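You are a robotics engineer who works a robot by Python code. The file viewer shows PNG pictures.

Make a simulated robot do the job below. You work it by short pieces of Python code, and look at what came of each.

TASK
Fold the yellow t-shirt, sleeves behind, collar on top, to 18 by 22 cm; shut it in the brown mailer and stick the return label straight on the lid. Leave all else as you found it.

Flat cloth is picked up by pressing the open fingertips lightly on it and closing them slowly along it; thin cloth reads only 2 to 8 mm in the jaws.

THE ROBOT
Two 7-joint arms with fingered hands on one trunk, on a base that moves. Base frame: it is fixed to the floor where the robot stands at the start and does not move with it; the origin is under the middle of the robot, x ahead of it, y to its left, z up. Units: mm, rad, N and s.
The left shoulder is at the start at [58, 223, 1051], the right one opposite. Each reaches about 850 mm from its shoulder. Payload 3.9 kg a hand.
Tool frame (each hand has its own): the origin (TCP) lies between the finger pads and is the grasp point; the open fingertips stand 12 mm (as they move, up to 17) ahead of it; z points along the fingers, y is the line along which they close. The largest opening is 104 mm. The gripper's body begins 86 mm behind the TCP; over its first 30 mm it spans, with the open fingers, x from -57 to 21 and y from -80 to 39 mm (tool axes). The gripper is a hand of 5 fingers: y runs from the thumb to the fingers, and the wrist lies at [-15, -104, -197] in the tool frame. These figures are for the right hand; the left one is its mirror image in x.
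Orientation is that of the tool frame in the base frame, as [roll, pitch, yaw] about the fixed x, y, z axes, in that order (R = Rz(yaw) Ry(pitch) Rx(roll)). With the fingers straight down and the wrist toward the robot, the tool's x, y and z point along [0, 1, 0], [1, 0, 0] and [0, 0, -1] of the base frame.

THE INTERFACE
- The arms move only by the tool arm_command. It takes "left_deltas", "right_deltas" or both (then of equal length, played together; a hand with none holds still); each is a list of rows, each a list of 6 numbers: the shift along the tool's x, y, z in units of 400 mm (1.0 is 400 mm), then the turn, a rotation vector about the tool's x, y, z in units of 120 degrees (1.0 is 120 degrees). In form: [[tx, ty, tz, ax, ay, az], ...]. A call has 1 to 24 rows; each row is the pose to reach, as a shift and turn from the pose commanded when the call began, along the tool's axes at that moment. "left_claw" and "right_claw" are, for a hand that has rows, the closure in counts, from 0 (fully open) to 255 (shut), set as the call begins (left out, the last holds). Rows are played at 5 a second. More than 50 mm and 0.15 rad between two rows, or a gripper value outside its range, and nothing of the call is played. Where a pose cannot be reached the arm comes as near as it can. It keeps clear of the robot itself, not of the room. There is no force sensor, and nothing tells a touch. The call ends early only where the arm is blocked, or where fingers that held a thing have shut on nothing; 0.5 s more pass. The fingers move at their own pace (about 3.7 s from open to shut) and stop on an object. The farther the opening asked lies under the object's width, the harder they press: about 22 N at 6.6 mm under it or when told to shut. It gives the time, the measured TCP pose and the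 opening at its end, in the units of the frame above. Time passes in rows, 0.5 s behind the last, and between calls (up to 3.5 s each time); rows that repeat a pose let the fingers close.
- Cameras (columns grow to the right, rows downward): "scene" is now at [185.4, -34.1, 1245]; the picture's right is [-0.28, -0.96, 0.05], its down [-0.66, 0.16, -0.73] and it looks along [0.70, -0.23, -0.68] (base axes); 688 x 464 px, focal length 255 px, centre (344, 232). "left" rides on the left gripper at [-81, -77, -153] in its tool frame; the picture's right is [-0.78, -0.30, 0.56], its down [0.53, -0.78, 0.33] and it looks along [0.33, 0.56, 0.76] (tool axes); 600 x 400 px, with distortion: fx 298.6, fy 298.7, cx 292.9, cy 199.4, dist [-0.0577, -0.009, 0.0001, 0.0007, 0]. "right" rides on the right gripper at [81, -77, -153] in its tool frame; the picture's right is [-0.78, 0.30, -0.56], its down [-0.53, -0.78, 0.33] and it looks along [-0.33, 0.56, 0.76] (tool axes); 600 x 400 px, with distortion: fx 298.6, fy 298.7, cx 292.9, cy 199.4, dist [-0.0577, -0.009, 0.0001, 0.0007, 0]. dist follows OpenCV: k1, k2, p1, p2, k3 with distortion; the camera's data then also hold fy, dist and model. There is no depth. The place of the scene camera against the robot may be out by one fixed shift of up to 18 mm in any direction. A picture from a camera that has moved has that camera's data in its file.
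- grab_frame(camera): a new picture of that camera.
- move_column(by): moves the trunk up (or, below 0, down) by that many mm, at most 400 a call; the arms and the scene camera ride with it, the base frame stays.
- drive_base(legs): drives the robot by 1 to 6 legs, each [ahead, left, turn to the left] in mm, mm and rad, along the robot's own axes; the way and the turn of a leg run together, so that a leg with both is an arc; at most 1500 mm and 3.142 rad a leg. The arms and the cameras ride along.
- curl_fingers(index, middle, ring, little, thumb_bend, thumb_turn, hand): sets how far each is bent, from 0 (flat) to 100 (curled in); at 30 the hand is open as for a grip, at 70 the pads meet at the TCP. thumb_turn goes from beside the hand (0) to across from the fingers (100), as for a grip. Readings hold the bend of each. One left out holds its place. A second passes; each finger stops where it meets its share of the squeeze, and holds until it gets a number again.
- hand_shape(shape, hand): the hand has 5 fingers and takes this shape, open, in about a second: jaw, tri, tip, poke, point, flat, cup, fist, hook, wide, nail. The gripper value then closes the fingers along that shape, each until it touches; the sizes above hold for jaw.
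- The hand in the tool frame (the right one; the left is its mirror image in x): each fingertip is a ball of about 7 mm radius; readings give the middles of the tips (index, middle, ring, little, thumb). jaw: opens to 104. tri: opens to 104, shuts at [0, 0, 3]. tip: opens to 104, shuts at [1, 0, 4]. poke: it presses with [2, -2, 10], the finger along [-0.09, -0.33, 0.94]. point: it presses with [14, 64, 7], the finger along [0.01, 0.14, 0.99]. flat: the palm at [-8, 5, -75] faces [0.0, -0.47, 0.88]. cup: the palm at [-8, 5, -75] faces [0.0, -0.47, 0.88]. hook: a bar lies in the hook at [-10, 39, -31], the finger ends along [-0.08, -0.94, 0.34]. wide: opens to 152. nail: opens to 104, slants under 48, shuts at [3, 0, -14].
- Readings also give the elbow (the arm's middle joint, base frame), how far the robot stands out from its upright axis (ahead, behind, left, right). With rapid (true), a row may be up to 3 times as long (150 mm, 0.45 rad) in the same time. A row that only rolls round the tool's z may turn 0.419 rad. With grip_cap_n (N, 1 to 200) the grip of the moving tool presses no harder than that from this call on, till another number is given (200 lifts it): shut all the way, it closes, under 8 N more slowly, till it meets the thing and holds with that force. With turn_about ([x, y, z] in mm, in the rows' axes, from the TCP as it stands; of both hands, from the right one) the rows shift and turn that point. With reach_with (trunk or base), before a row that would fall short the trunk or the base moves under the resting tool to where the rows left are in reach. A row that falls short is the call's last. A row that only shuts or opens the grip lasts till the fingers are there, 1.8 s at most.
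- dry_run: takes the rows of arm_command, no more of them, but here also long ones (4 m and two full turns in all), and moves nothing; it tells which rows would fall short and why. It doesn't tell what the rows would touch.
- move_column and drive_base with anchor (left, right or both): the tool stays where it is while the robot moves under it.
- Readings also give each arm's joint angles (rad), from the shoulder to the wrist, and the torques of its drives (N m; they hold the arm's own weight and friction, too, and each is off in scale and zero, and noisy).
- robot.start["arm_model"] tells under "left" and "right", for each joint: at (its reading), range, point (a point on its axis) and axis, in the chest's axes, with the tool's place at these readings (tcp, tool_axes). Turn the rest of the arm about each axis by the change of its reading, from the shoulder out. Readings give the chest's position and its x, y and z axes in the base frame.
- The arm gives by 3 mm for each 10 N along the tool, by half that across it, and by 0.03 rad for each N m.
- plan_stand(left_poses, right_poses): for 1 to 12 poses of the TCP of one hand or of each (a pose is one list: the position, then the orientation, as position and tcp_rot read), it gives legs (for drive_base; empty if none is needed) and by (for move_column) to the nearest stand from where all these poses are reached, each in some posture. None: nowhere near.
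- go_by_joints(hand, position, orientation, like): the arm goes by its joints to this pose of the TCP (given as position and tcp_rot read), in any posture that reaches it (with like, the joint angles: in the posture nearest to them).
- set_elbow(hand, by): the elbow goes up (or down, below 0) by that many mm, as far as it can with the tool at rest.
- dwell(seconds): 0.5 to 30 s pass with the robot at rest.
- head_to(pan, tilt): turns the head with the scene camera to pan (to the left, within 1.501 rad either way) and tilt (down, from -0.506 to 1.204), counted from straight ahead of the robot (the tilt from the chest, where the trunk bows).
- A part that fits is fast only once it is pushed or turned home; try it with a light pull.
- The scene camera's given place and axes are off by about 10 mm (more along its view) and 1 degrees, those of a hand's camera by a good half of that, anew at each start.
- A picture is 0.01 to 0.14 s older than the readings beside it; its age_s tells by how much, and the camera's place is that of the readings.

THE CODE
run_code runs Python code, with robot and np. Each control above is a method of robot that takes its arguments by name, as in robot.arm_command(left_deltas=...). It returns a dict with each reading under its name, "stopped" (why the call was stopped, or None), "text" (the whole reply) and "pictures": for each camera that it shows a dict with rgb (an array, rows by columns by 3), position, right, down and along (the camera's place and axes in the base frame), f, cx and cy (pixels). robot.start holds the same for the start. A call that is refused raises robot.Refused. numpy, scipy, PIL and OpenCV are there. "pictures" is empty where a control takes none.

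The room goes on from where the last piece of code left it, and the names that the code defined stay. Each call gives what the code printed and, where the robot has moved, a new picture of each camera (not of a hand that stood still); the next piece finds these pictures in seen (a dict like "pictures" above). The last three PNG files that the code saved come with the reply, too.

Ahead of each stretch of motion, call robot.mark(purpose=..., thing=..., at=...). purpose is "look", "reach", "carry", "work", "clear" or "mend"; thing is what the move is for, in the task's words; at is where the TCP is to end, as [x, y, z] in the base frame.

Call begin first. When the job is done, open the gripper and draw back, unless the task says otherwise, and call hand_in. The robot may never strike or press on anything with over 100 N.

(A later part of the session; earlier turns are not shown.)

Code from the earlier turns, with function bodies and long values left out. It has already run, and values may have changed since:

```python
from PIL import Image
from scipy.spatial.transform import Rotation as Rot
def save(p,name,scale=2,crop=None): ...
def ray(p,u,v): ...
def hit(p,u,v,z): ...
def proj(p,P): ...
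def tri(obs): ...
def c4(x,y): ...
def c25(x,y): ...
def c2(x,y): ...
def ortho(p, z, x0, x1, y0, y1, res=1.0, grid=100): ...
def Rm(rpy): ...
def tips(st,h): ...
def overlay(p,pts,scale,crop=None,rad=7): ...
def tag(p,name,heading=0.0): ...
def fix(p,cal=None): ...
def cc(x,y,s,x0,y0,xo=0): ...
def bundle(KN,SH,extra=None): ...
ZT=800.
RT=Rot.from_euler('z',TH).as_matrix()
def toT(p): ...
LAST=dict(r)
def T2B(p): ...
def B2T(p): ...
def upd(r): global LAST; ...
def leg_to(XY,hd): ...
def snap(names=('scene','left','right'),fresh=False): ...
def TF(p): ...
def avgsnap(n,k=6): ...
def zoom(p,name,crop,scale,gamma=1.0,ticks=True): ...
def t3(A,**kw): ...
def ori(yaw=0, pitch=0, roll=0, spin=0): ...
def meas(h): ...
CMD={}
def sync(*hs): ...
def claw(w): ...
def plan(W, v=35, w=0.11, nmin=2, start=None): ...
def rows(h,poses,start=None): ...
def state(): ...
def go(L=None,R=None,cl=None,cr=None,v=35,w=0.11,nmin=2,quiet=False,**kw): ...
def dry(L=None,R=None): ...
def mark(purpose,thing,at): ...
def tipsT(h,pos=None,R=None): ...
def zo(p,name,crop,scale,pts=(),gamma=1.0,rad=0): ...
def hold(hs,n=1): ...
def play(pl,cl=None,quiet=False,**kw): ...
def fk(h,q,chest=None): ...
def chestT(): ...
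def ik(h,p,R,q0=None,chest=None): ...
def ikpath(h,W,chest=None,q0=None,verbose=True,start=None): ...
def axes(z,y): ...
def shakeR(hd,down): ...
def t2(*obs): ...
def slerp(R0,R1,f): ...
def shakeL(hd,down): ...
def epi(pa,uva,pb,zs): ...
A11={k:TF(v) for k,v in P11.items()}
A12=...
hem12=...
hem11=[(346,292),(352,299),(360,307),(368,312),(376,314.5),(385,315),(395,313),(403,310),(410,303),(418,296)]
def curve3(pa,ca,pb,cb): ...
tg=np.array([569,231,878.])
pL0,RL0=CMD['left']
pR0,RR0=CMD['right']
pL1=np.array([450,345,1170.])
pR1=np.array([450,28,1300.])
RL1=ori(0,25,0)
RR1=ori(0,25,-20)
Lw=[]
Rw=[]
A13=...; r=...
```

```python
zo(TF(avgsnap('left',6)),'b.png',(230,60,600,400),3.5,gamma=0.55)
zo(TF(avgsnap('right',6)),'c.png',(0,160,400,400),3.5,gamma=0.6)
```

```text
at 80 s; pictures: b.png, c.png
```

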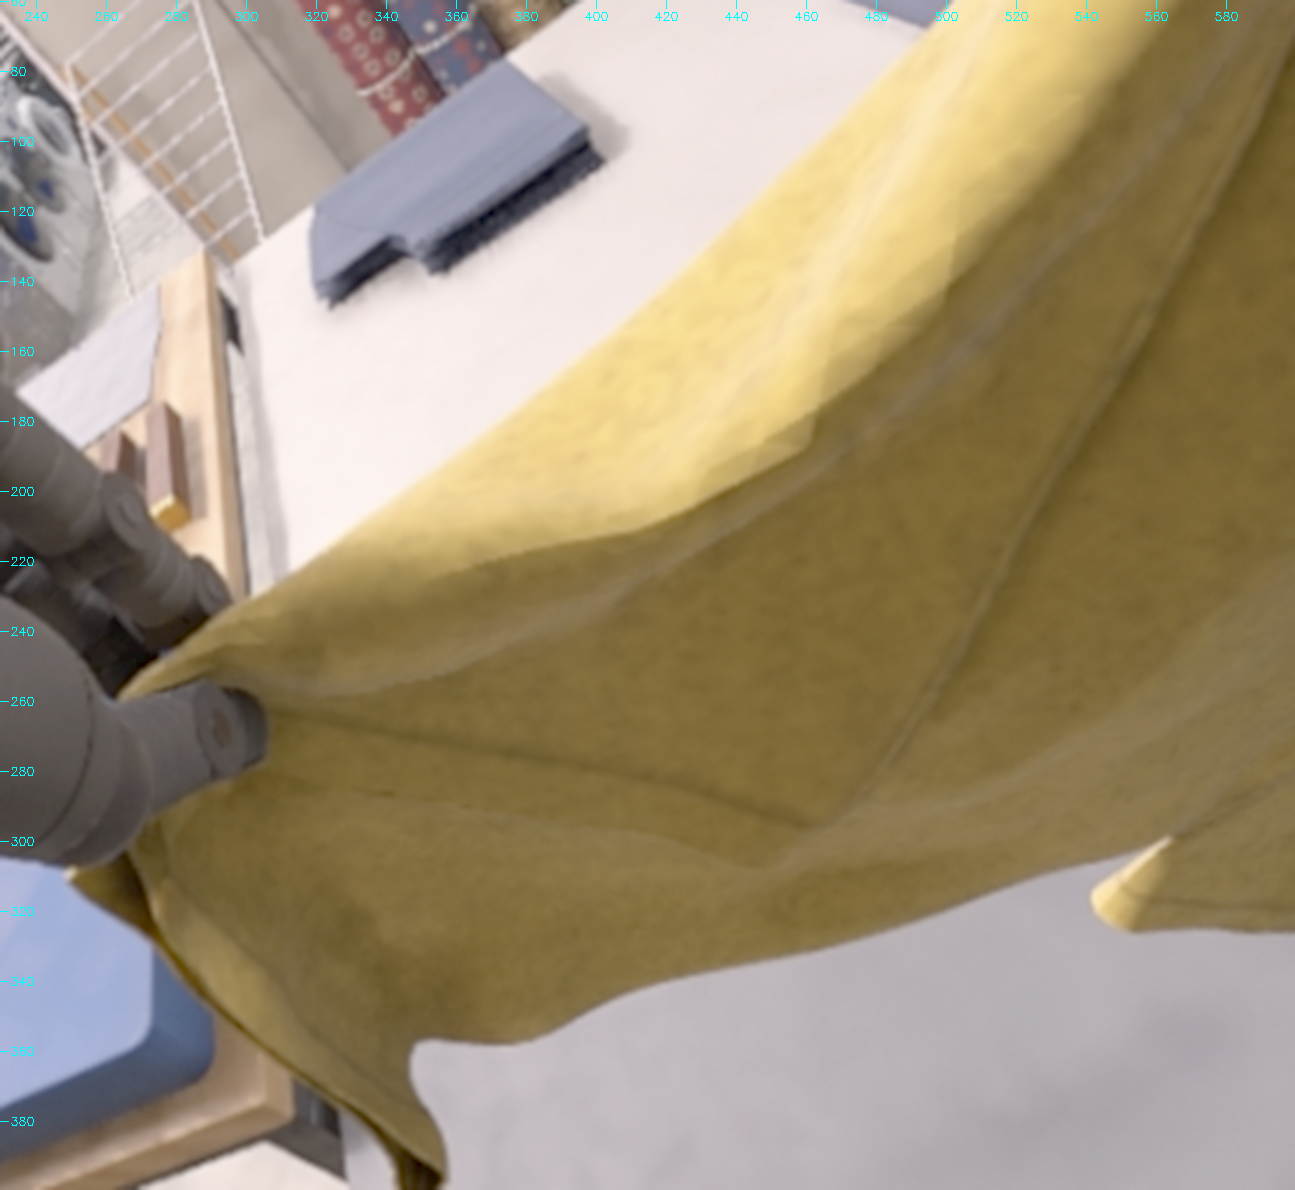

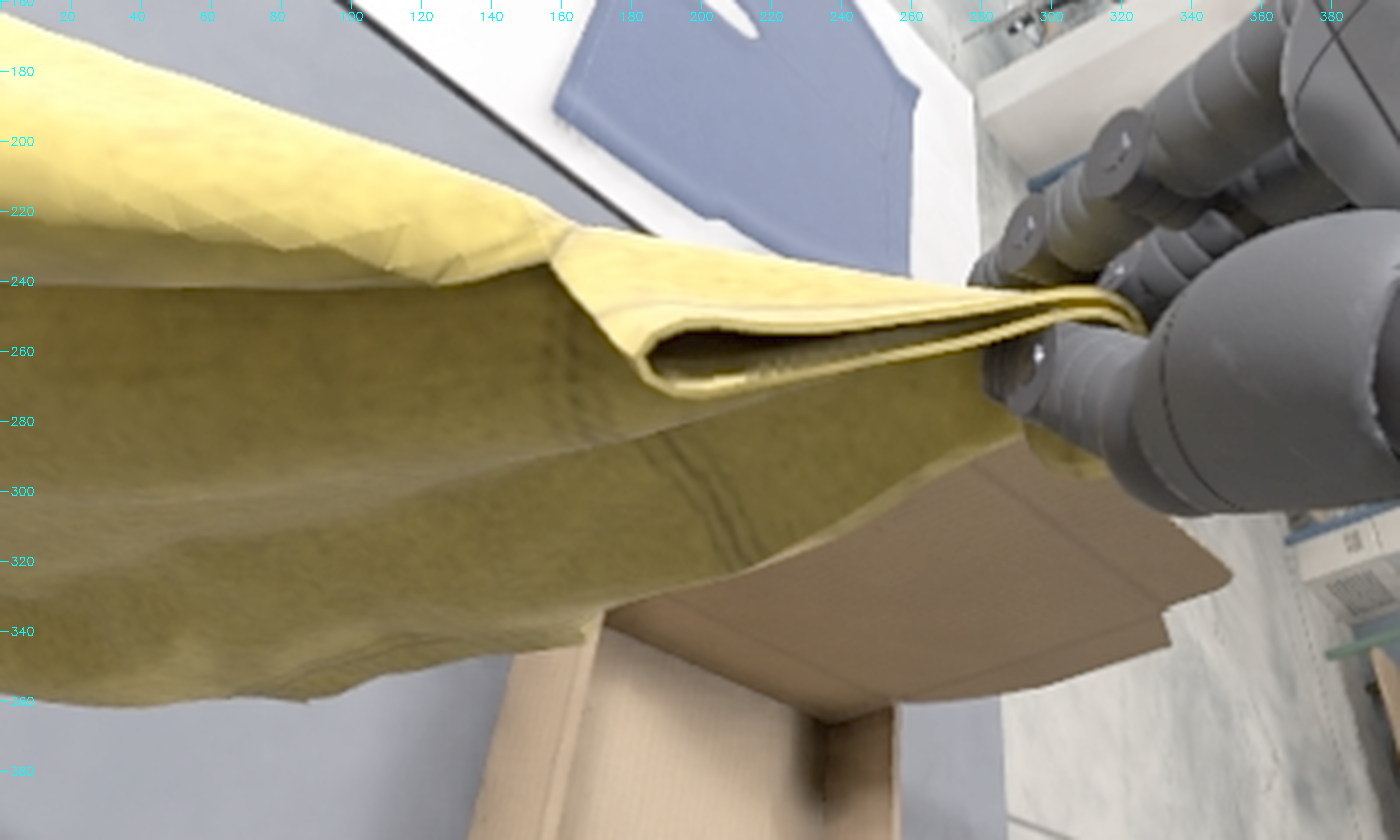

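```python
cA=t3(A13,scene=(290,270),left=(449,307));print('cornerA',cA,np.linalg.norm(cA[0]-meas('left')[0]))
print('stitchA',t3(A13,scene=(294,267),left=(463,297)))
cB=t3(A13,scene=(230,289),left=(354,399));print('cornerB',cB,np.linalg.norm(cB[0]-meas('left')[0]))
aA=t3(A13,scene=(398,183),right=(160,229));print('armpitA',aA,np.linalg.norm(cA[0]-aA[0]))
aB=t3(A13,scene=(333,294),left=(564,299));print('armpitB',aB,np.linalg.norm(aB[0]-aA[0]),np.linalg.norm(aB[0]-cB[0]))
print('underarmB',t3(A13,scene=(326,303),left=(543,319)))
print('shoulderA',t3(A13,scene=(456,207),right=(213,322)))
print('neckA',t3(A13,scene=(453,242),right=(166,343)))
print('neckB',t3(A13,scene=(428,275),right=(88,360)))
```

```text
cornerA (array([ 442.7,  281.4, 1050.7]), [2.8, 2.8]) 136.74384765191905
stitchA (array([ 431.5,  268. , 1073.8]), [2.2, 2.2])
cornerB (array([ 410.7,  390.8, 1033. ]), [1.9, 1.9]) 150.5338142112035
armpitA (array([ 454.1,   90.4, 1246.2]), [1.2, 1.2]) 273.5529382039242
armpitB (array([456.1, 197.7, 951.5]), [0.8, 0.8]) 313.6325557081089 214.45517014052146
underarmB (array([474.9, 217.2, 885.8]), [0.3, 0.3])
shoulderA (array([ 448.2,   -4.2, 1204.5]), [1.6, 1.6])
neckA (array([ 465.3,  -31.8, 1111.1]), [1.0, 1.0])
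neckB (array([ 460.2,   -4.4, 1018.7]), [0.6, 0.6])
at 80 s; pictures: none, as the robot has not moved
```

```python
Lw=[([420,330,1050],ori(0,20,0)),([530,330,935],ori(0,25,0)),([635,330,828],ori(0,35,0)),([640,330,826],None)]
Rw=[([420,35,1245],ori(0,25,-20)),([530,35,1130],ori(0,30,-20)),([635,35,1023],ori(0,40,-15)),([730,30,905],ori(0,50,-10))]
ikpath('left',Lw);ikpath('right',Rw)
r=dry(L=Lw,R=Rw)
if 'every row is in reach' in r['text']:
    mark('work','yellow t-shirt',[640,330,826])
    r=go(L=Lw,R=Rw,v=28,w=0.11)
```

```text
left [ 420.  330. 1050.] err 2.0 q [ 1.5   0.91 -1.77  2.48  0.34 -1.52  1.68] margin 0.03 j4 elb [ 243.  644. 1241.] wr [ 302.  345. 1170.]
left [530. 330. 935.] err 0.0 q [ 1.05  0.79 -1.59  1.98 -0.05 -1.18  1.6 ] margin 0.54 j4 elb [ 239.  617. 1139.] wr [ 401.  345. 1044.]
left [635. 330. 828.] err 0.0 q [ 0.8   0.51 -1.42  1.28 -0.54 -0.79  1.83] margin 0.91 j2 elb [ 242.  539. 1058.] wr [489. 345. 913.]
left [640. 330. 826.] err 0.0 q [ 0.77  0.49 -1.35  1.25 -0.56 -0.76  1.79] margin 0.89 j2 elb [ 238.  534. 1050.] wr [494. 345. 911.]
right [ 420.   35. 1245.] err 0.1 q [ 2.45  0.51 -1.97  2.35 -1.99  1.63 -1.43] margin 0.16 j4 elb [ 221. -192. 1485.] wr [ 292.   73. 1350.]
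right [ 530.   35. 1130.] err 0.0 q [ 2.05  0.44 -2.17  2.11 -2.52  1.56 -1.32] margin 0.35 j5 elb [ 302. -172. 1392.] wr [ 394.   73. 1224.]
right [ 635.   35. 1023.] err 0.2 q [ 1.86  0.2  -2.53  1.69 -2.83  1.31 -0.9 ] margin 0.03 j5 elb [ 342. -102. 1337.] wr [ 483.   60. 1094.]
right [730.  30. 905.] err 42.7 q [ 1.41 -0.01 -2.54  0.84 -2.83  1.03 -0.88] margin 0.03 j3 elb [ 348.  -32. 1192.] wr [583.  75. 975.]
right hand would fall short: row 4 (row 4: joint 3, 5 at its end (1 is at the shoulder); short by 124.0 mm and 0.157 rad; another posture of the arm reaches the last pose; with reach_with the robot looks for a place from which the rows are in reach)
left fingertips at the last pose, as now bent (base frame): [[493.0, 527.0, 825.0], [484.0, 544.0, 824.0], [476.0, 556.0, 827.0], [466.0, 569.0, 838.0], [479.0, 529.0, 818.0]]
right fingertips at the last pose, as now bent (base frame): [[680.0, 289.0, 906.0], [680.0, 267.0, 904.0], [681.0, 254.0, 908.0], [676.0, 237.0, 920.0], [674.0, 279.0, 900.0]]
at 80 s; pictures: scene
```

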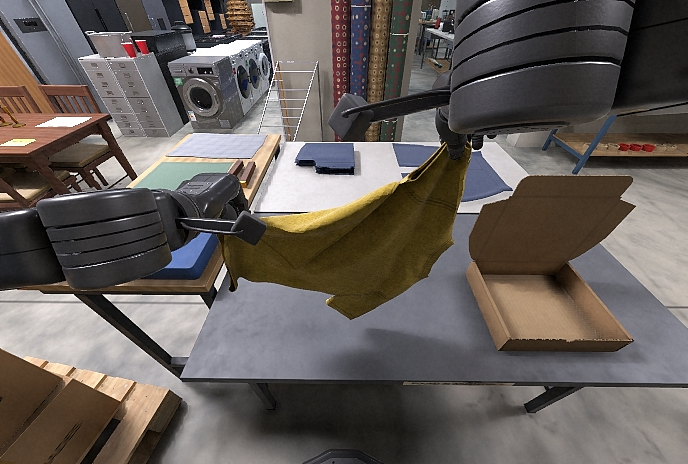

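```python
Lw=[([430,330,1050],ori(0,20,0)),([530,330,935],ori(0,25,0)),([630,330,830],ori(0,35,0)),([635,330,826],None)]
Rw=[([430,35,1245],ori(0,22,-20)),([530,35,1130],ori(0,20,-20)),([630,35,1025],ori(0,15,-15)),([680,30,940],ori(0,12,-10))]
ikpath('right',Rw)
r=dry(L=Lw,R=Rw)
if 'every row is in reach' in r['text']:
    mark('work','yellow t-shirt',[635,330,826])
    r=go(L=Lw,R=Rw,v=28,w=0.11)
```

```text
right [ 430.   35. 1245.] err 0.0 q [ 2.42  0.53 -1.95  2.29 -1.96  1.61 -1.51] margin 0.22 j4 elb [ 225. -197. 1477.] wr [ 308.   73. 1357.]
right [ 530.   35. 1130.] err 0.0 q [ 2.02  0.49 -2.05  2.03 -2.34  1.5  -1.54] margin 0.48 j4 elb [ 300. -186. 1383.] wr [ 412.   73. 1246.]
right [ 630.   35. 1025.] err 0.0 q [ 1.72  0.43 -2.02  1.57 -2.45  1.17 -1.68] margin 0.41 j5 elb [ 331. -168. 1298.] wr [ 522.   60. 1153.]
right [680.  30. 940.] err 0.0 q [ 1.53  0.35 -2.02  1.21 -2.45  0.88 -1.75] margin 0.41 j5 elb [ 341. -143. 1239.] wr [ 578.   42. 1075.]
every row is in reach
left fingertips at the last pose, as now bent (base frame): [[489.0, 526.0, 825.0], [479.0, 542.0, 824.0], [472.0, 554.0, 827.0], [461.0, 568.0, 838.0], [475.0, 527.0, 818.0]]
right fingertips at the last pose, as now bent (base frame): [[632.0, 271.0, 936.0], [632.0, 250.0, 939.0], [636.0, 237.0, 944.0], [640.0, 224.0, 960.0], [624.0, 260.0, 937.0]]
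left [633.8 329.8 826.4] err [-1.2 -0.2  0.4] rot err 0.009 w 0.0 q [ 0.98  0.52 -1.73  1.3  -0.47 -0.87  2.04] elb [ 270.  541. 1095.]
right [679.8  28.8 940.2] err [-0.2 -1.2  0.2] rot err 0.005 w 0.0 q [ 1.54  0.35 -2.03  1.23 -2.45  0.89 -1.73] elb [ 342. -146. 1244.]
t 85.2 chest [  -9.  173. 1262.] [-376.0, 16.0]
at 85 s; pictures: scene, right, left
```

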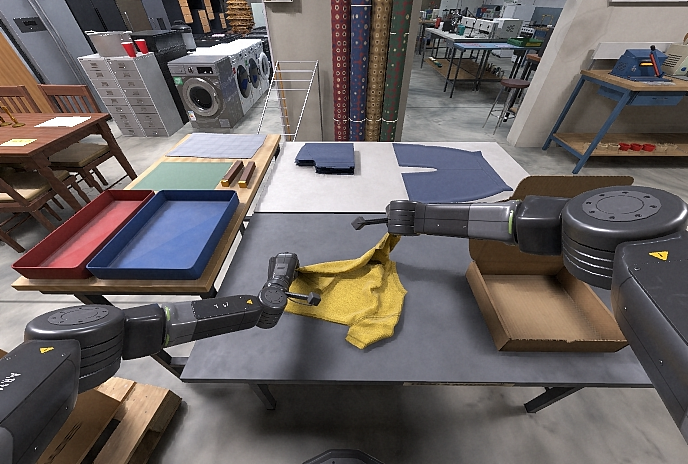

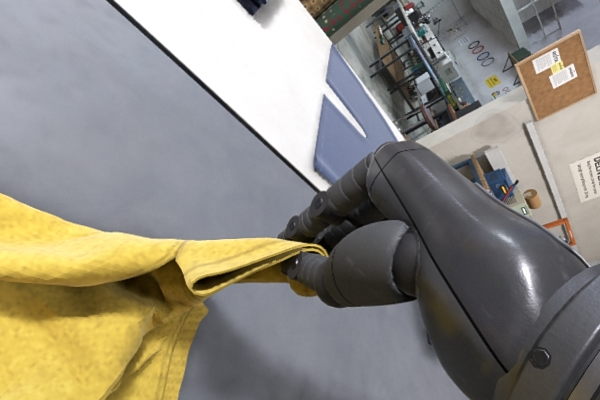

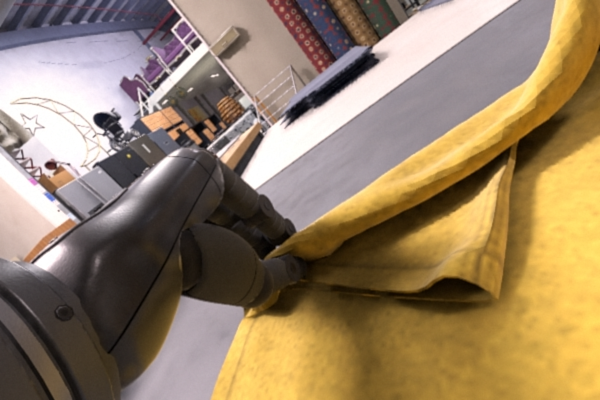

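```python
P14=snap(fresh=True);A14={k:TF(v) for k,v in P14.items()}
Image.fromarray(ortho(TF(avgsnap('scene')),ZT+4,330,830,-100,500,0.5,50)).save('a.png')
```

```text
at 85 s; pictures: a.png
```

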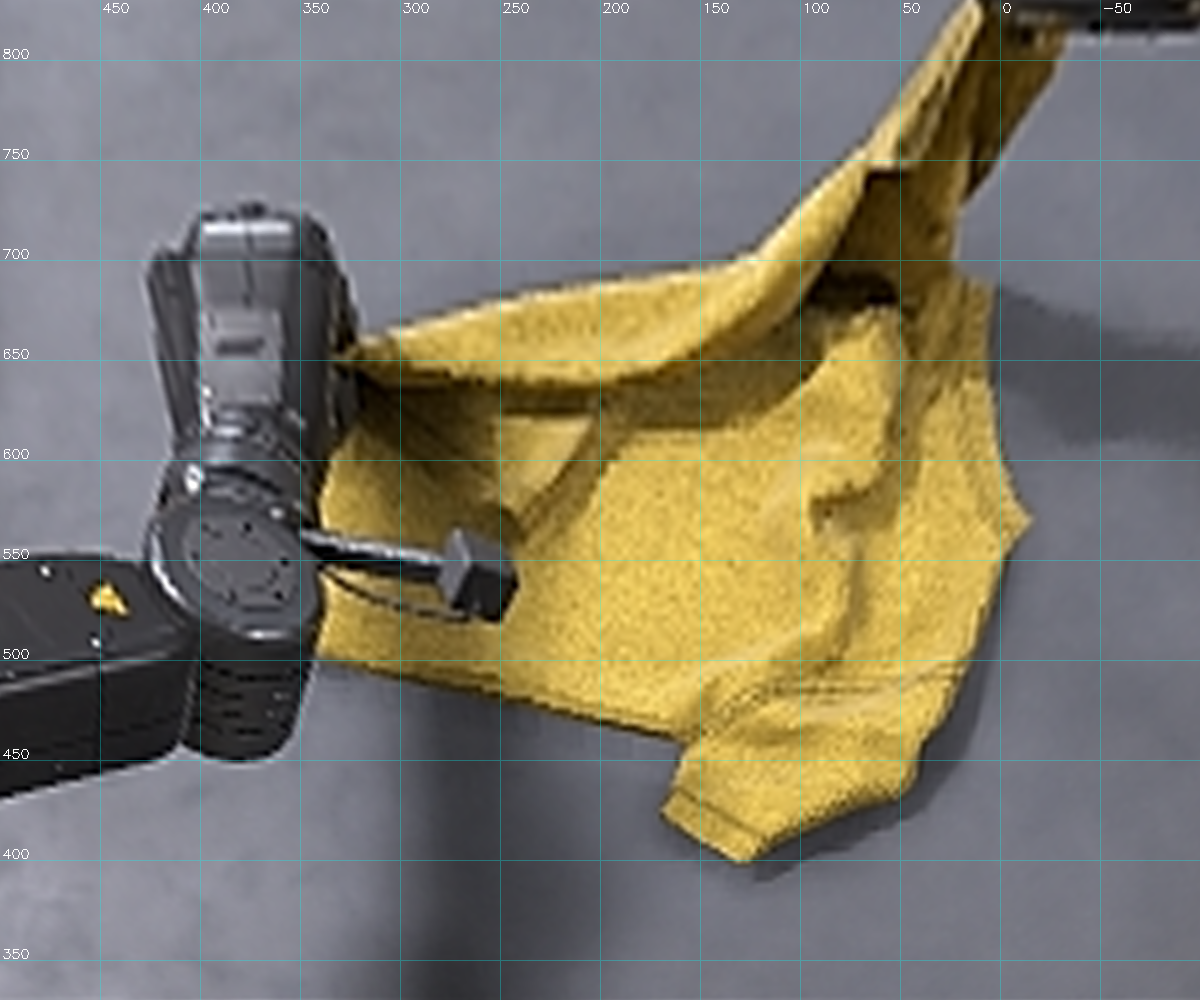

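```python
Rw=[([640,30,980],ori(10,10,0)),([460,43,880],ori(55,0,0)),([460,43,812],None),([560,43,1050],ori(25,10,20)),([680,43,1270],ori(5,25,30)),([560,43,1050],ori(5,10,30)),([420,43,900],ori(5,0,30)),([580,43,830],ori(0,-10,30))]
ikpath('right',Rw)
q=np.array(LAST['right_joint angles']);q[4]+=np.pi;q[5]*=-1;q[6]+=np.pi
print();ikpath('right',Rw,q0=q)
r=dry(R=Rw)
```

```text
right [640.  30. 980.] err 0.0 q [ 1.53  0.6  -1.85  1.48 -2.35  0.75 -1.99] margin 0.51 j5 elb [ 309. -219. 1247.] wr [ 547.   -2. 1119.]
right [460.  43. 880.] err 0.1 q [ 1.65  0.71 -2.3   1.79 -2.    0.26 -2.72] margin 0.26 j3 elb [ 288. -250. 1269.] wr [ 431.  -24. 1033.]
right [460.  43. 812.] err 0.1 q [ 1.46  0.65 -2.27  1.64 -2.21  0.19 -2.59] margin 0.29 j3 elb [ 296. -235. 1220.] wr [431. -24. 965.]
right [ 560.   43. 1050.] err 0.2 q [ 1.58  0.88 -1.74  1.69 -1.6   0.52 -2.67] margin 0.33 j7 elb [ 252. -289. 1261.] wr [ 502.  -57. 1175.]
right [ 680.   43. 1270.] err 0.0 q [ 1.81  0.73 -1.6   1.38 -1.66  0.56 -2.38] margin 0.62 j7 elb [ 280. -251. 1323.] wr [ 571.  -57. 1353.]
right [ 560.   43. 1050.] err 0.0 q [ 1.4   0.94 -1.56  1.83 -2.15  0.58 -1.94] margin 0.69 j4 elb [ 235. -301. 1227.] wr [ 476.  -54. 1161.]
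right [420.  43. 900.] err 0.0 q [ 0.42  0.94 -0.88  2.06 -2.47  0.78 -2.05] margin 0.39 j5 elb [ 125. -304. 1080.] wr [ 357.  -53. 1025.]
right [580.  43. 830.] err 0.0 q [ 1.03  0.62 -1.48  1.22 -1.85  0.55 -2.33] margin 0.67 j7 elb [ 269. -222. 1121.] wr [531. -47. 966.]

right [640.  30. 980.] err 0.0 q [ 1.45  0.62 -1.71  1.48  0.77 -0.8   1.07] margin 0.85 j3 elb [ 305. -223. 1225.] wr [ 547.   -2. 1119.]
right [460.  43. 880.] err 0.0 q [ 1.12  0.85 -1.56  1.79  1.17 -0.67  0.04] margin 0.72 j4 elb [ 236. -283. 1162.] wr [ 431.  -24. 1033.]
right [460.  43. 812.] err 0.0 q [ 0.96  0.78 -1.52  1.64  1.12 -0.58 -0.05] margin 0.87 j4 elb [ 230. -266. 1121.] wr [431. -24. 965.]
right [ 560.   43. 1050.] err 0.0 q [ 1.19  0.86 -1.2   1.69  1.36 -0.78  0.42] margin 0.82 j4 elb [ 244. -284. 1185.] wr [ 503.  -57. 1175.]
right [ 680.   43. 1270.] err 0.0 q [ 1.49  0.67 -1.07  1.38  1.24 -0.82  0.68] margin 1.07 j2 elb [ 297. -237. 1251.] wr [ 571.  -57. 1353.]
right [ 560.   43. 1050.] err 0.0 q [ 1.09  0.9  -1.16  1.83  0.99 -0.75  1.02] margin 0.69 j4 elb [ 226. -294. 1169.] wr [ 476.  -54. 1161.]
right [420.  43. 900.] err 0.0 q [ 0.67  1.02 -1.19  2.06  0.6  -0.67  1.3 ] margin 0.45 j4 elb [ 151. -318. 1121.] wr [ 357.  -53. 1025.]
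right [580.  43. 830.] err 0.0 q [ 0.89  0.59 -1.21  1.22  1.18 -0.67  0.74] margin 0.99 j2 elb [ 252. -215. 1089.] wr [531. -47. 966.]
every row is in reach
right fingertips at the last pose, as now bent (base frame): [[532.0, 251.0, 829.0], [531.0, 231.0, 821.0], [535.0, 218.0, 816.0], [544.0, 199.0, 819.0], [524.0, 240.0, 829.0]]
at 85 s; pictures: scene
```

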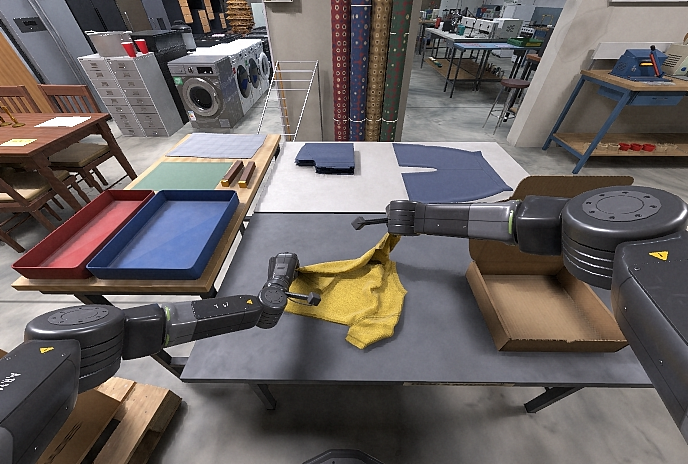

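```python
mark('clear','yellow t-shirt',[520,385,900])
pl=plan({'left':[([625,335,845],None),([580,360,900],ori(-5,15)),([500,385,900],ori(-10,0))],'right':[([680,30,950],None),([640,45,990],ori(10,10,0)),([540,70,1010],ori(25,5,0))]},v=25)
for h in pl: pl[h]=[CMD[h]]*3+pl[h]
r=play(pl,{'left':claw(44),'right':claw(44)})
q0=np.array(LAST['right_joint angles']);q=q0.copy();q[4]+=np.pi;q[5]*=-1;q[6]+=np.pi
q1=ikpath('right',[([460,43,900],ori(55,0,0))],q0=q)
for f in np.linspace(0,1,9):
    P,R,pts=fk('right',q0+(q1-q0)*f);print(P.round(),(P+R@np.array([81,-77,-153])).round(),pts[6].round())
```

```text
left [499.6 385.7 901. ] err [-0.4  0.7  1. ] rot err 0.005 w 44.0 q [ 1.47  0.91 -1.97  1.88  0.66 -0.8   1.26] elb [ 242.  643. 1232.]
right [ 540.1   69.2 1010.4] err [ 0.1 -0.8  0.4] rot err 0.005 w 42.5 q [ 1.78  0.67 -2.04  1.84 -2.2   0.72 -2.04] elb [ 292. -240. 1307.]
t 89.3 chest [ -10.  173. 1261.] [-376.0, 16.0]
right [460.  43. 900.] err 0.0 q [ 1.23  0.87 -1.66  1.82  1.22 -0.65  0.08] margin 0.69 j4 elb [ 242. -286. 1185.] wr [ 431.  -24. 1053.]
[ 538.   70. 1012.] [ 422.  106. 1157.] [ 467.   22. 1158.]
[ 483.  134. 1013.] [ 447.  110. 1197.] [ 454.   30. 1144.]
[ 467.  182. 1053.] [ 493.   78. 1210.] [ 445.   36. 1138.]
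[ 494.  194. 1096.] [ 530.   28. 1178.] [ 445.   37. 1136.]
[ 543.  171. 1109.] [ 531.  -18. 1114.] [ 450.   30. 1131.]
[ 582.  124. 1078.] [ 490.  -39. 1049.] [ 456.   18. 1118.]
[ 583.   76. 1014.] [ 426.  -30. 1013.] [ 456.    2. 1099.]
[539.  46. 944.] [ 371.   -1. 1019.] [ 449.  -13. 1075.]
[460.  43. 900.] [ 349.   26. 1053.] [ 431.  -24. 1053.]
at 89 s; pictures: scene, right, left
```

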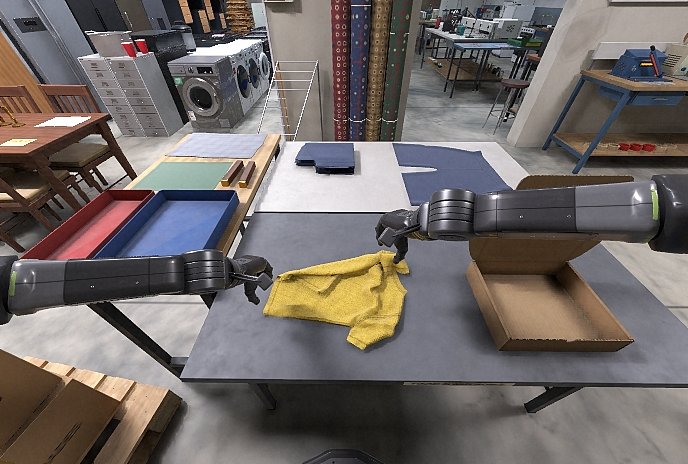

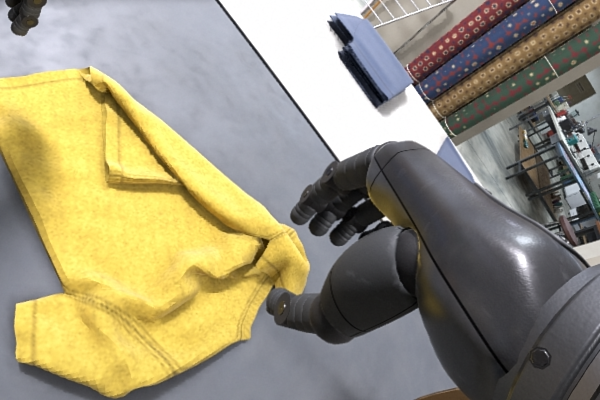

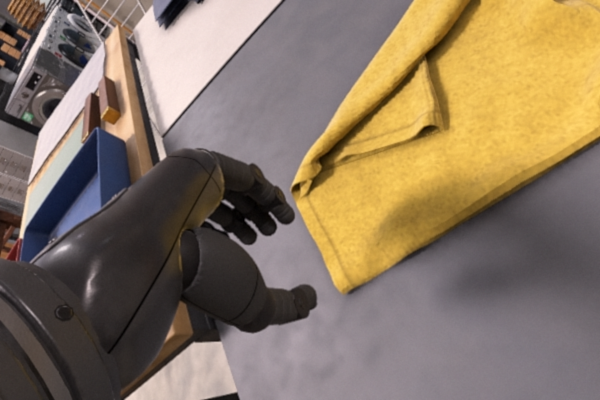

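```python
P15={k:avgsnap(k,5) for k in ('scene','left','right')};A15={k:TF(v) for k,v in P15.items()}
for n,k in (('a','scene'),('b','right'),('c','left')):
    Image.fromarray(ortho(A15[k],ZT+5,360,760,-60,440,0.5,50)).save(n+'.png')
```

```text
at 89 s; pictures: a.png, b.png, c.png
```

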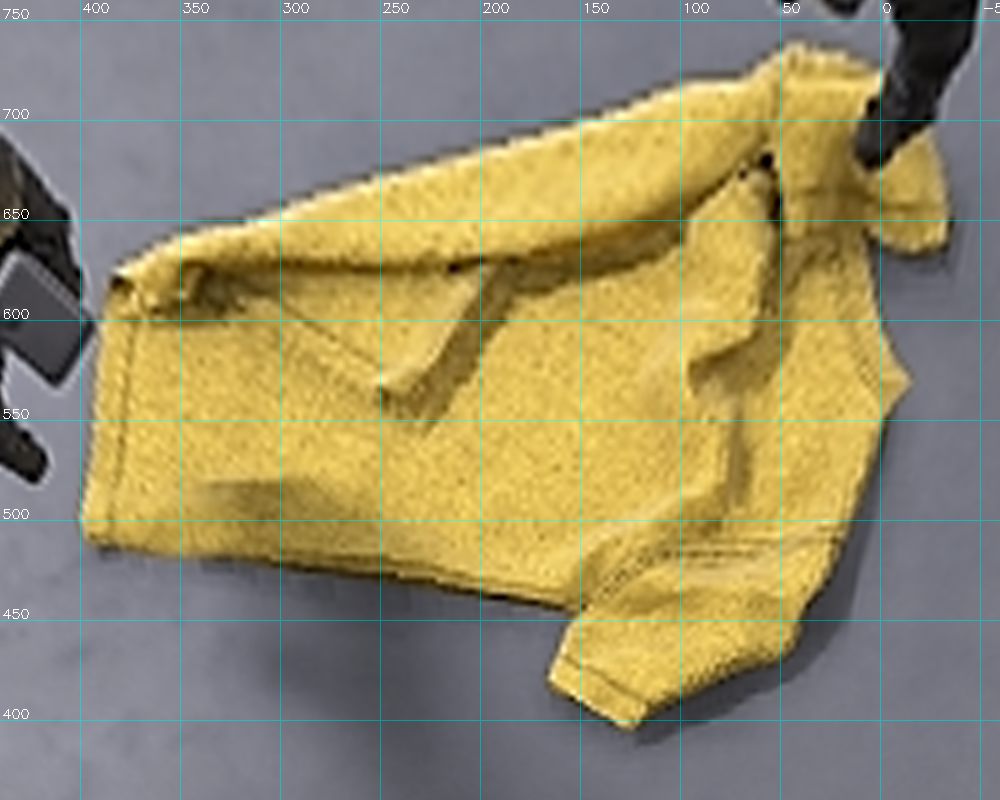

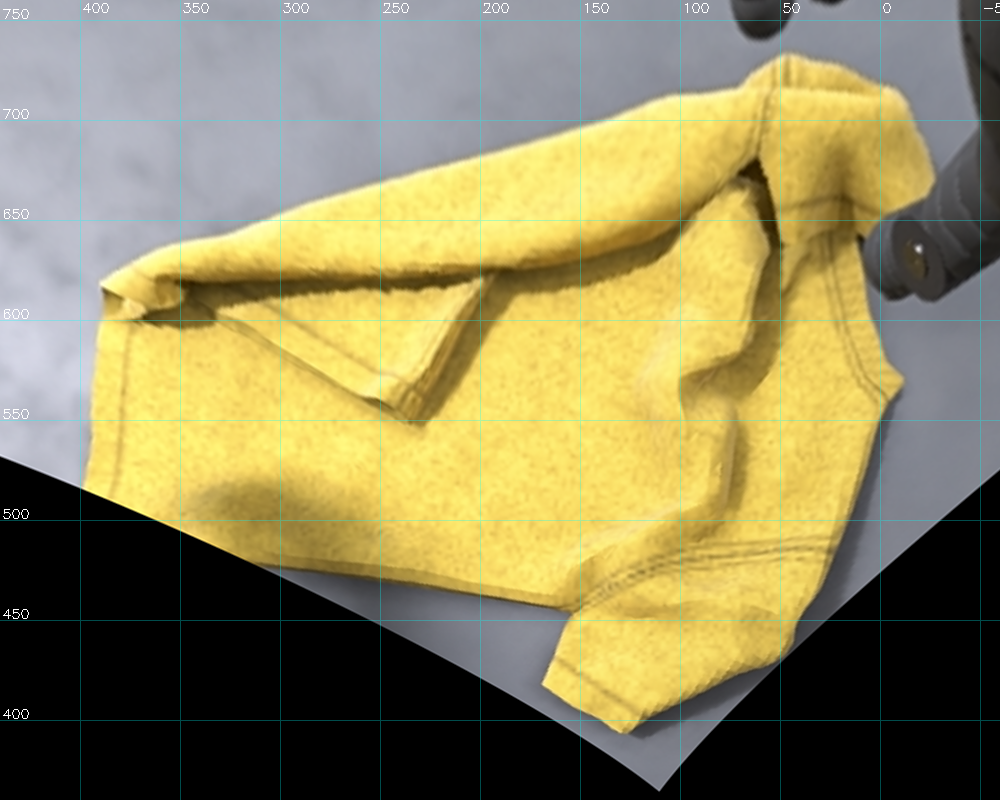

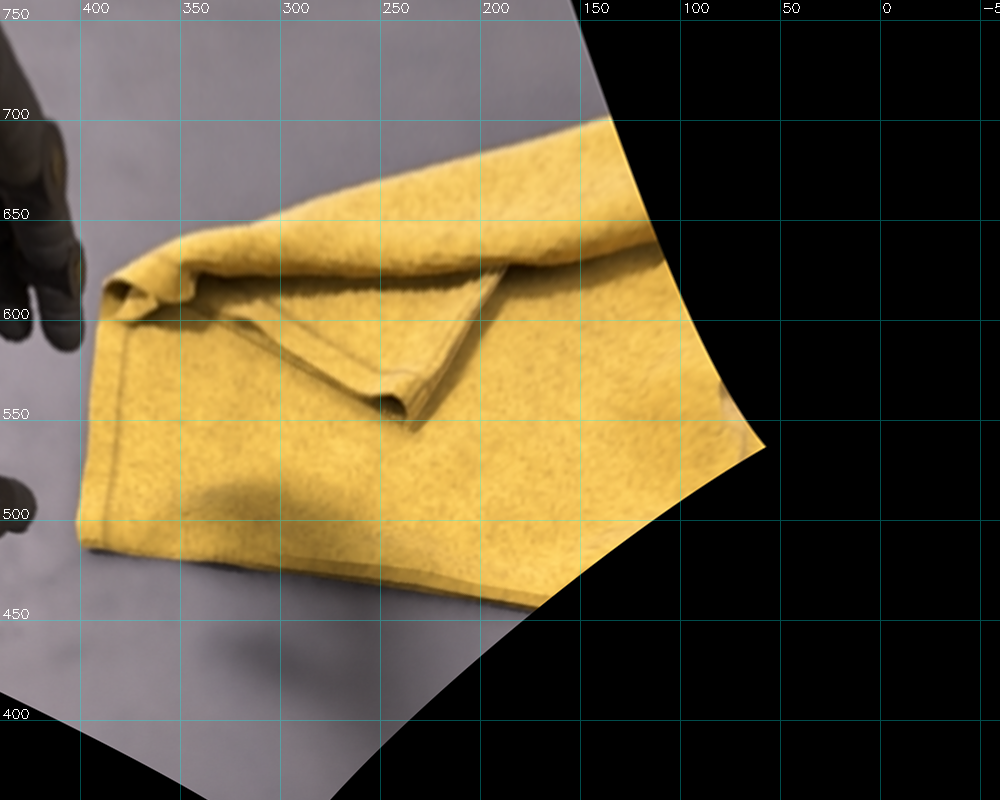

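```python
def by_joints(h,p,R,like):
    r=upd(robot.go_by_joints(hand=h,position=[float(x) for x in T2B(p)],orientation=[float(x) for x in Rot.from_matrix(RT@R).as_euler('xyz')],like=[float(x) for x in like]))
    CMD[h]=(np.array(p,float),R);state();return r
mark('reach','yellow t-shirt sleeve',[458,44,811])
r=by_joints('right',[459,44,900],ori(58,0,0),q1)
assert np.linalg.norm(meas('right')[0]-CMD['right'][0])<5
r=go(L=[([490,372,840],ori(-7,0,0)),([490,372,811],None)],R=[([458,44,840],None),([458,44,811],None)],v=[25,10])
print(LAST['left_fingertips'],LAST['right_fingertips'],LAST['left_joint torques'],LAST['right_joint torques'])
```

```text
left [499.4 385.3 901.3] err [-0.6  0.3  1.3] rot err 0.005 w 44.0 q [ 1.47  0.91 -1.98  1.88  0.66 -0.8   1.26] elb [ 242.  643. 1232.]
right [458.4  44.4 900.3] err [-0.6  0.4  0.3] rot err 0.003 w 42.5 q [ 1.22  0.87 -1.64  1.82  1.27 -0.66 -0.01] elb [ 242. -287. 1183.]
t 94.2 chest [ -10.  173. 1261.] [-376.0, 16.0]
left [489.3 372.2 813.7] err [-0.7  0.2  2.7] rot err 0.006 w 44.0 q [ 1.24  0.8  -1.95  1.74  0.42 -0.78  1.47] elb [ 255.  618. 1176.]
right [458.3  44.5 813.2] err [0.3 0.5 2.2] rot err 0.006 w 42.5 q [ 1.06  0.78 -1.67  1.64  1.2  -0.51 -0.09] elb [ 243. -267. 1140.]
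t 95.8 chest [ -11.  173. 1261.] [-376.0, 16.0]
[[-6.6, 29.7, 4.4], [11.2, 28.4, 4.5], [27.8, 29.4, 1.0], [43.9, 31.7, -12.2], [0.4, -29.5, 3.2]] [[5.3, 29.0, 3.7], [-11.1, 28.4, 3.6], [-28.1, 29.6, 1.1], [-43.1, 32.1, -12.2], [0.1, -30.8, 2.8]] [15.75, 2.57, 5.11, 1.28, -0.26, -0.03, -0.04] [11.95, 2.24, 4.37, 1.82, 0.08, 0.29, -0.13]
at 96 s; pictures: scene, right, left
```

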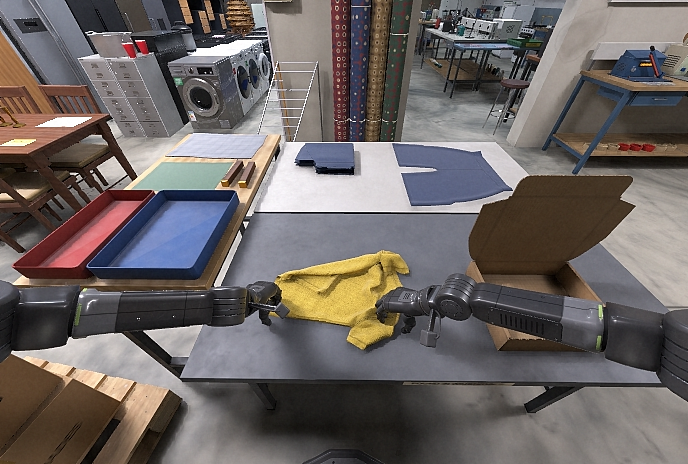

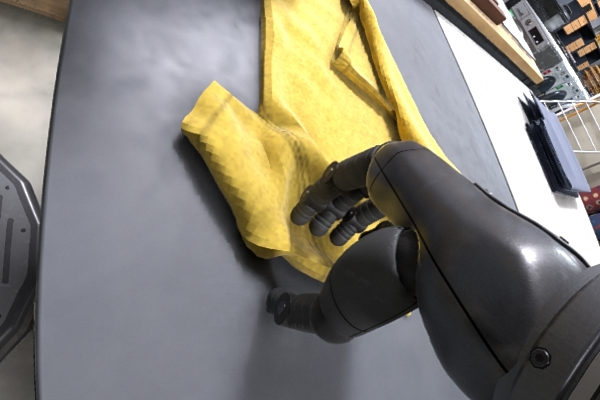

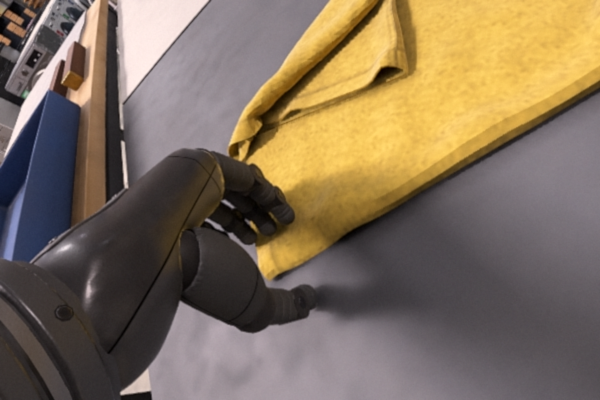

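```python
r=play(hold(['left','right'],2),{'left':255,'right':255})
print(LAST['left_fingertips'],LAST['right_fingertips'])
```

```text
left [488.7 372.  813.5] err [-1.3  0.   2.5] rot err 0.007 w 0.0 q [ 1.24  0.8  -1.95  1.74  0.42 -0.78  1.46] elb [ 254.  617. 1176.]
right [458.7  44.5 813.7] err [0.7 0.5 2.7] rot err 0.006 w 0.0 q [ 1.07  0.78 -1.67  1.64  1.21 -0.51 -0.09] elb [ 243. -267. 1140.]
t 98.5 chest [ -11.  173. 1261.] [-376.0, 16.0]
[[-5.9, -0.6, 2.0], [11.1, 4.6, 4.4], [28.5, 0.4, 0.8], [42.6, 1.9, -11.6], [0.8, -5.9, 3.9]] [[7.9, 6.0, 5.8], [-10.9, 4.9, 3.5], [-27.9, -0.3, 0.3], [-43.5, 1.8, -12.1], [0.4, -9.0, 3.4]]
at 99 s; pictures: scene, right, left
```

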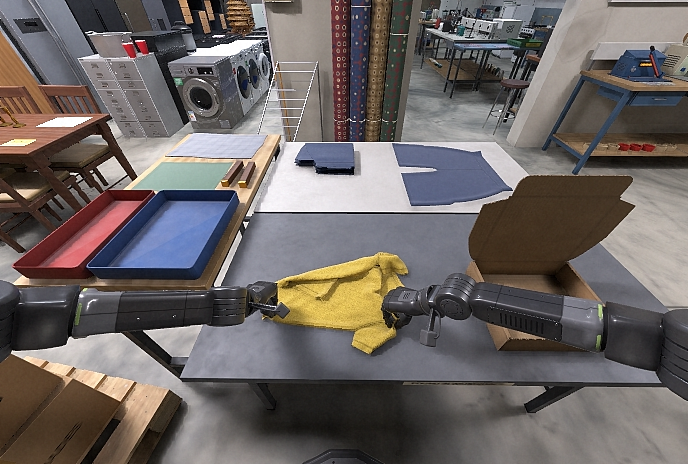

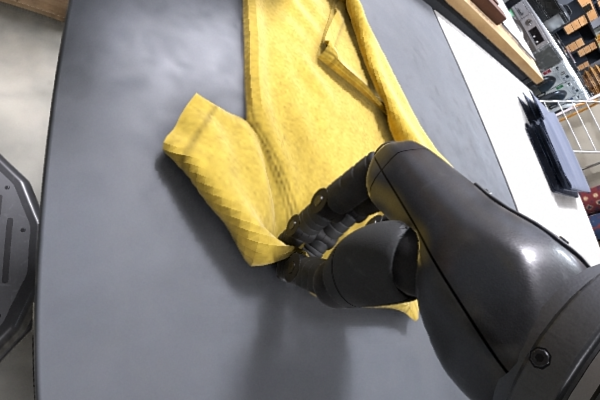

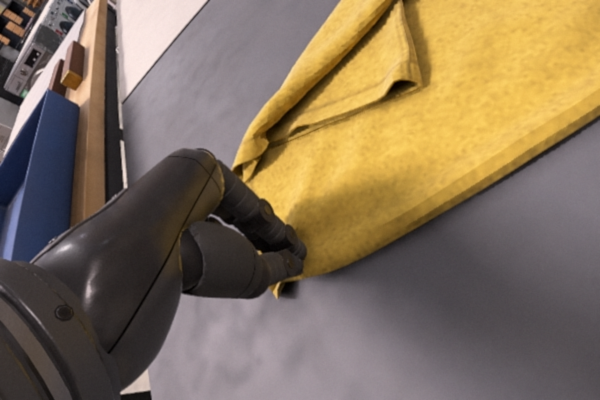

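```python
mark('work','yellow t-shirt',[660,372,1210])
r=go(L=[([495,372,850],ori(-7,0,0)),([520,372,920],ori(-5,8,0))],R=[([465,45,850],ori(55,0,0)),([505,47,930],ori(38,5,12))],v=[14,22])
print(LAST['left_fingertips'],LAST['right_fingertips'])
```

```text
left [519.3 372.3 921.3] err [-0.7  0.3  1.3] rot err 0.009 w 0.0 q [ 1.42  0.89 -1.91  1.92  0.46 -0.91  1.46] elb [ 246.  638. 1223.]
right [505.6  47.2 930.5] err [0.6 0.2 0.5] rot err 0.003 w 0.0 q [ 1.16  0.86 -1.49  1.72  1.32 -0.63  0.24] elb [ 239. -285. 1174.]
t 100.7 chest [ -10.  173. 1262.] [-376.0, 16.0]
[[-5.4, 0.0, 3.1], [10.6, 4.0, 5.1], [28.5, 0.4, 0.8], [42.6, 1.9, -11.6], [2.8, -3.7, 2.8]] [[7.8, 6.0, 4.9], [-11.2, 2.3, 3.8], [-27.9, -0.3, 0.3], [-43.5, 1.8, -12.1], [0.6, -5.4, 4.0]]
at 101 s; pictures: scene, right, left
```

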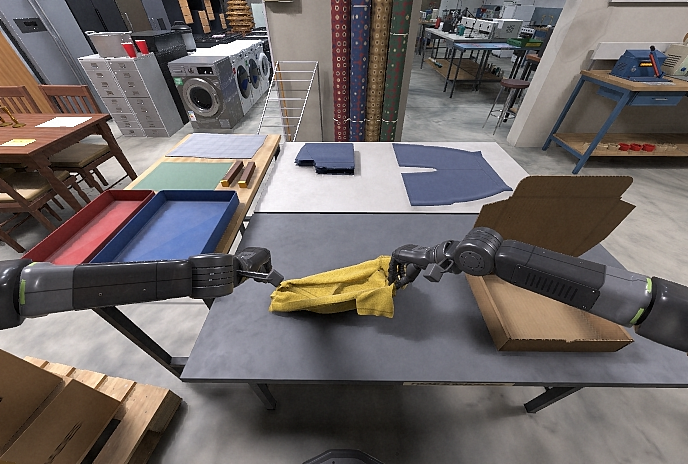

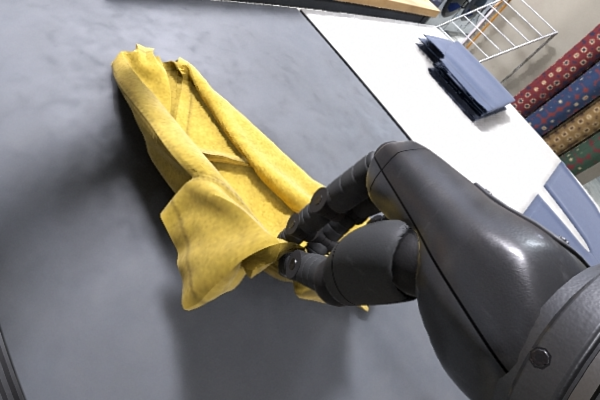

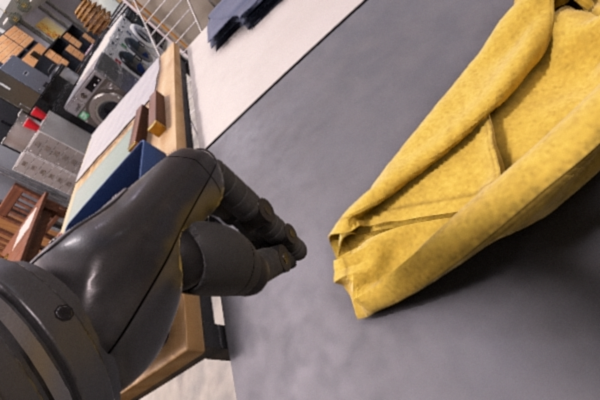

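```python
P16={k:avgsnap(k,4) for k in ('scene','left','right')};A16={k:TF(v) for k,v in P16.items()}
zo(A16['left'],'a.png',(300,130,560,340),5,gamma=1.0)
zo(A16['right'],'b.png',(90,30,330,330),4,gamma=1.0)
zo(A16['scene'],'c.png',(255,240,415,330),8,gamma=1.0)
```

```text
at 103 s; pictures: a.png, b.png, c.png
```

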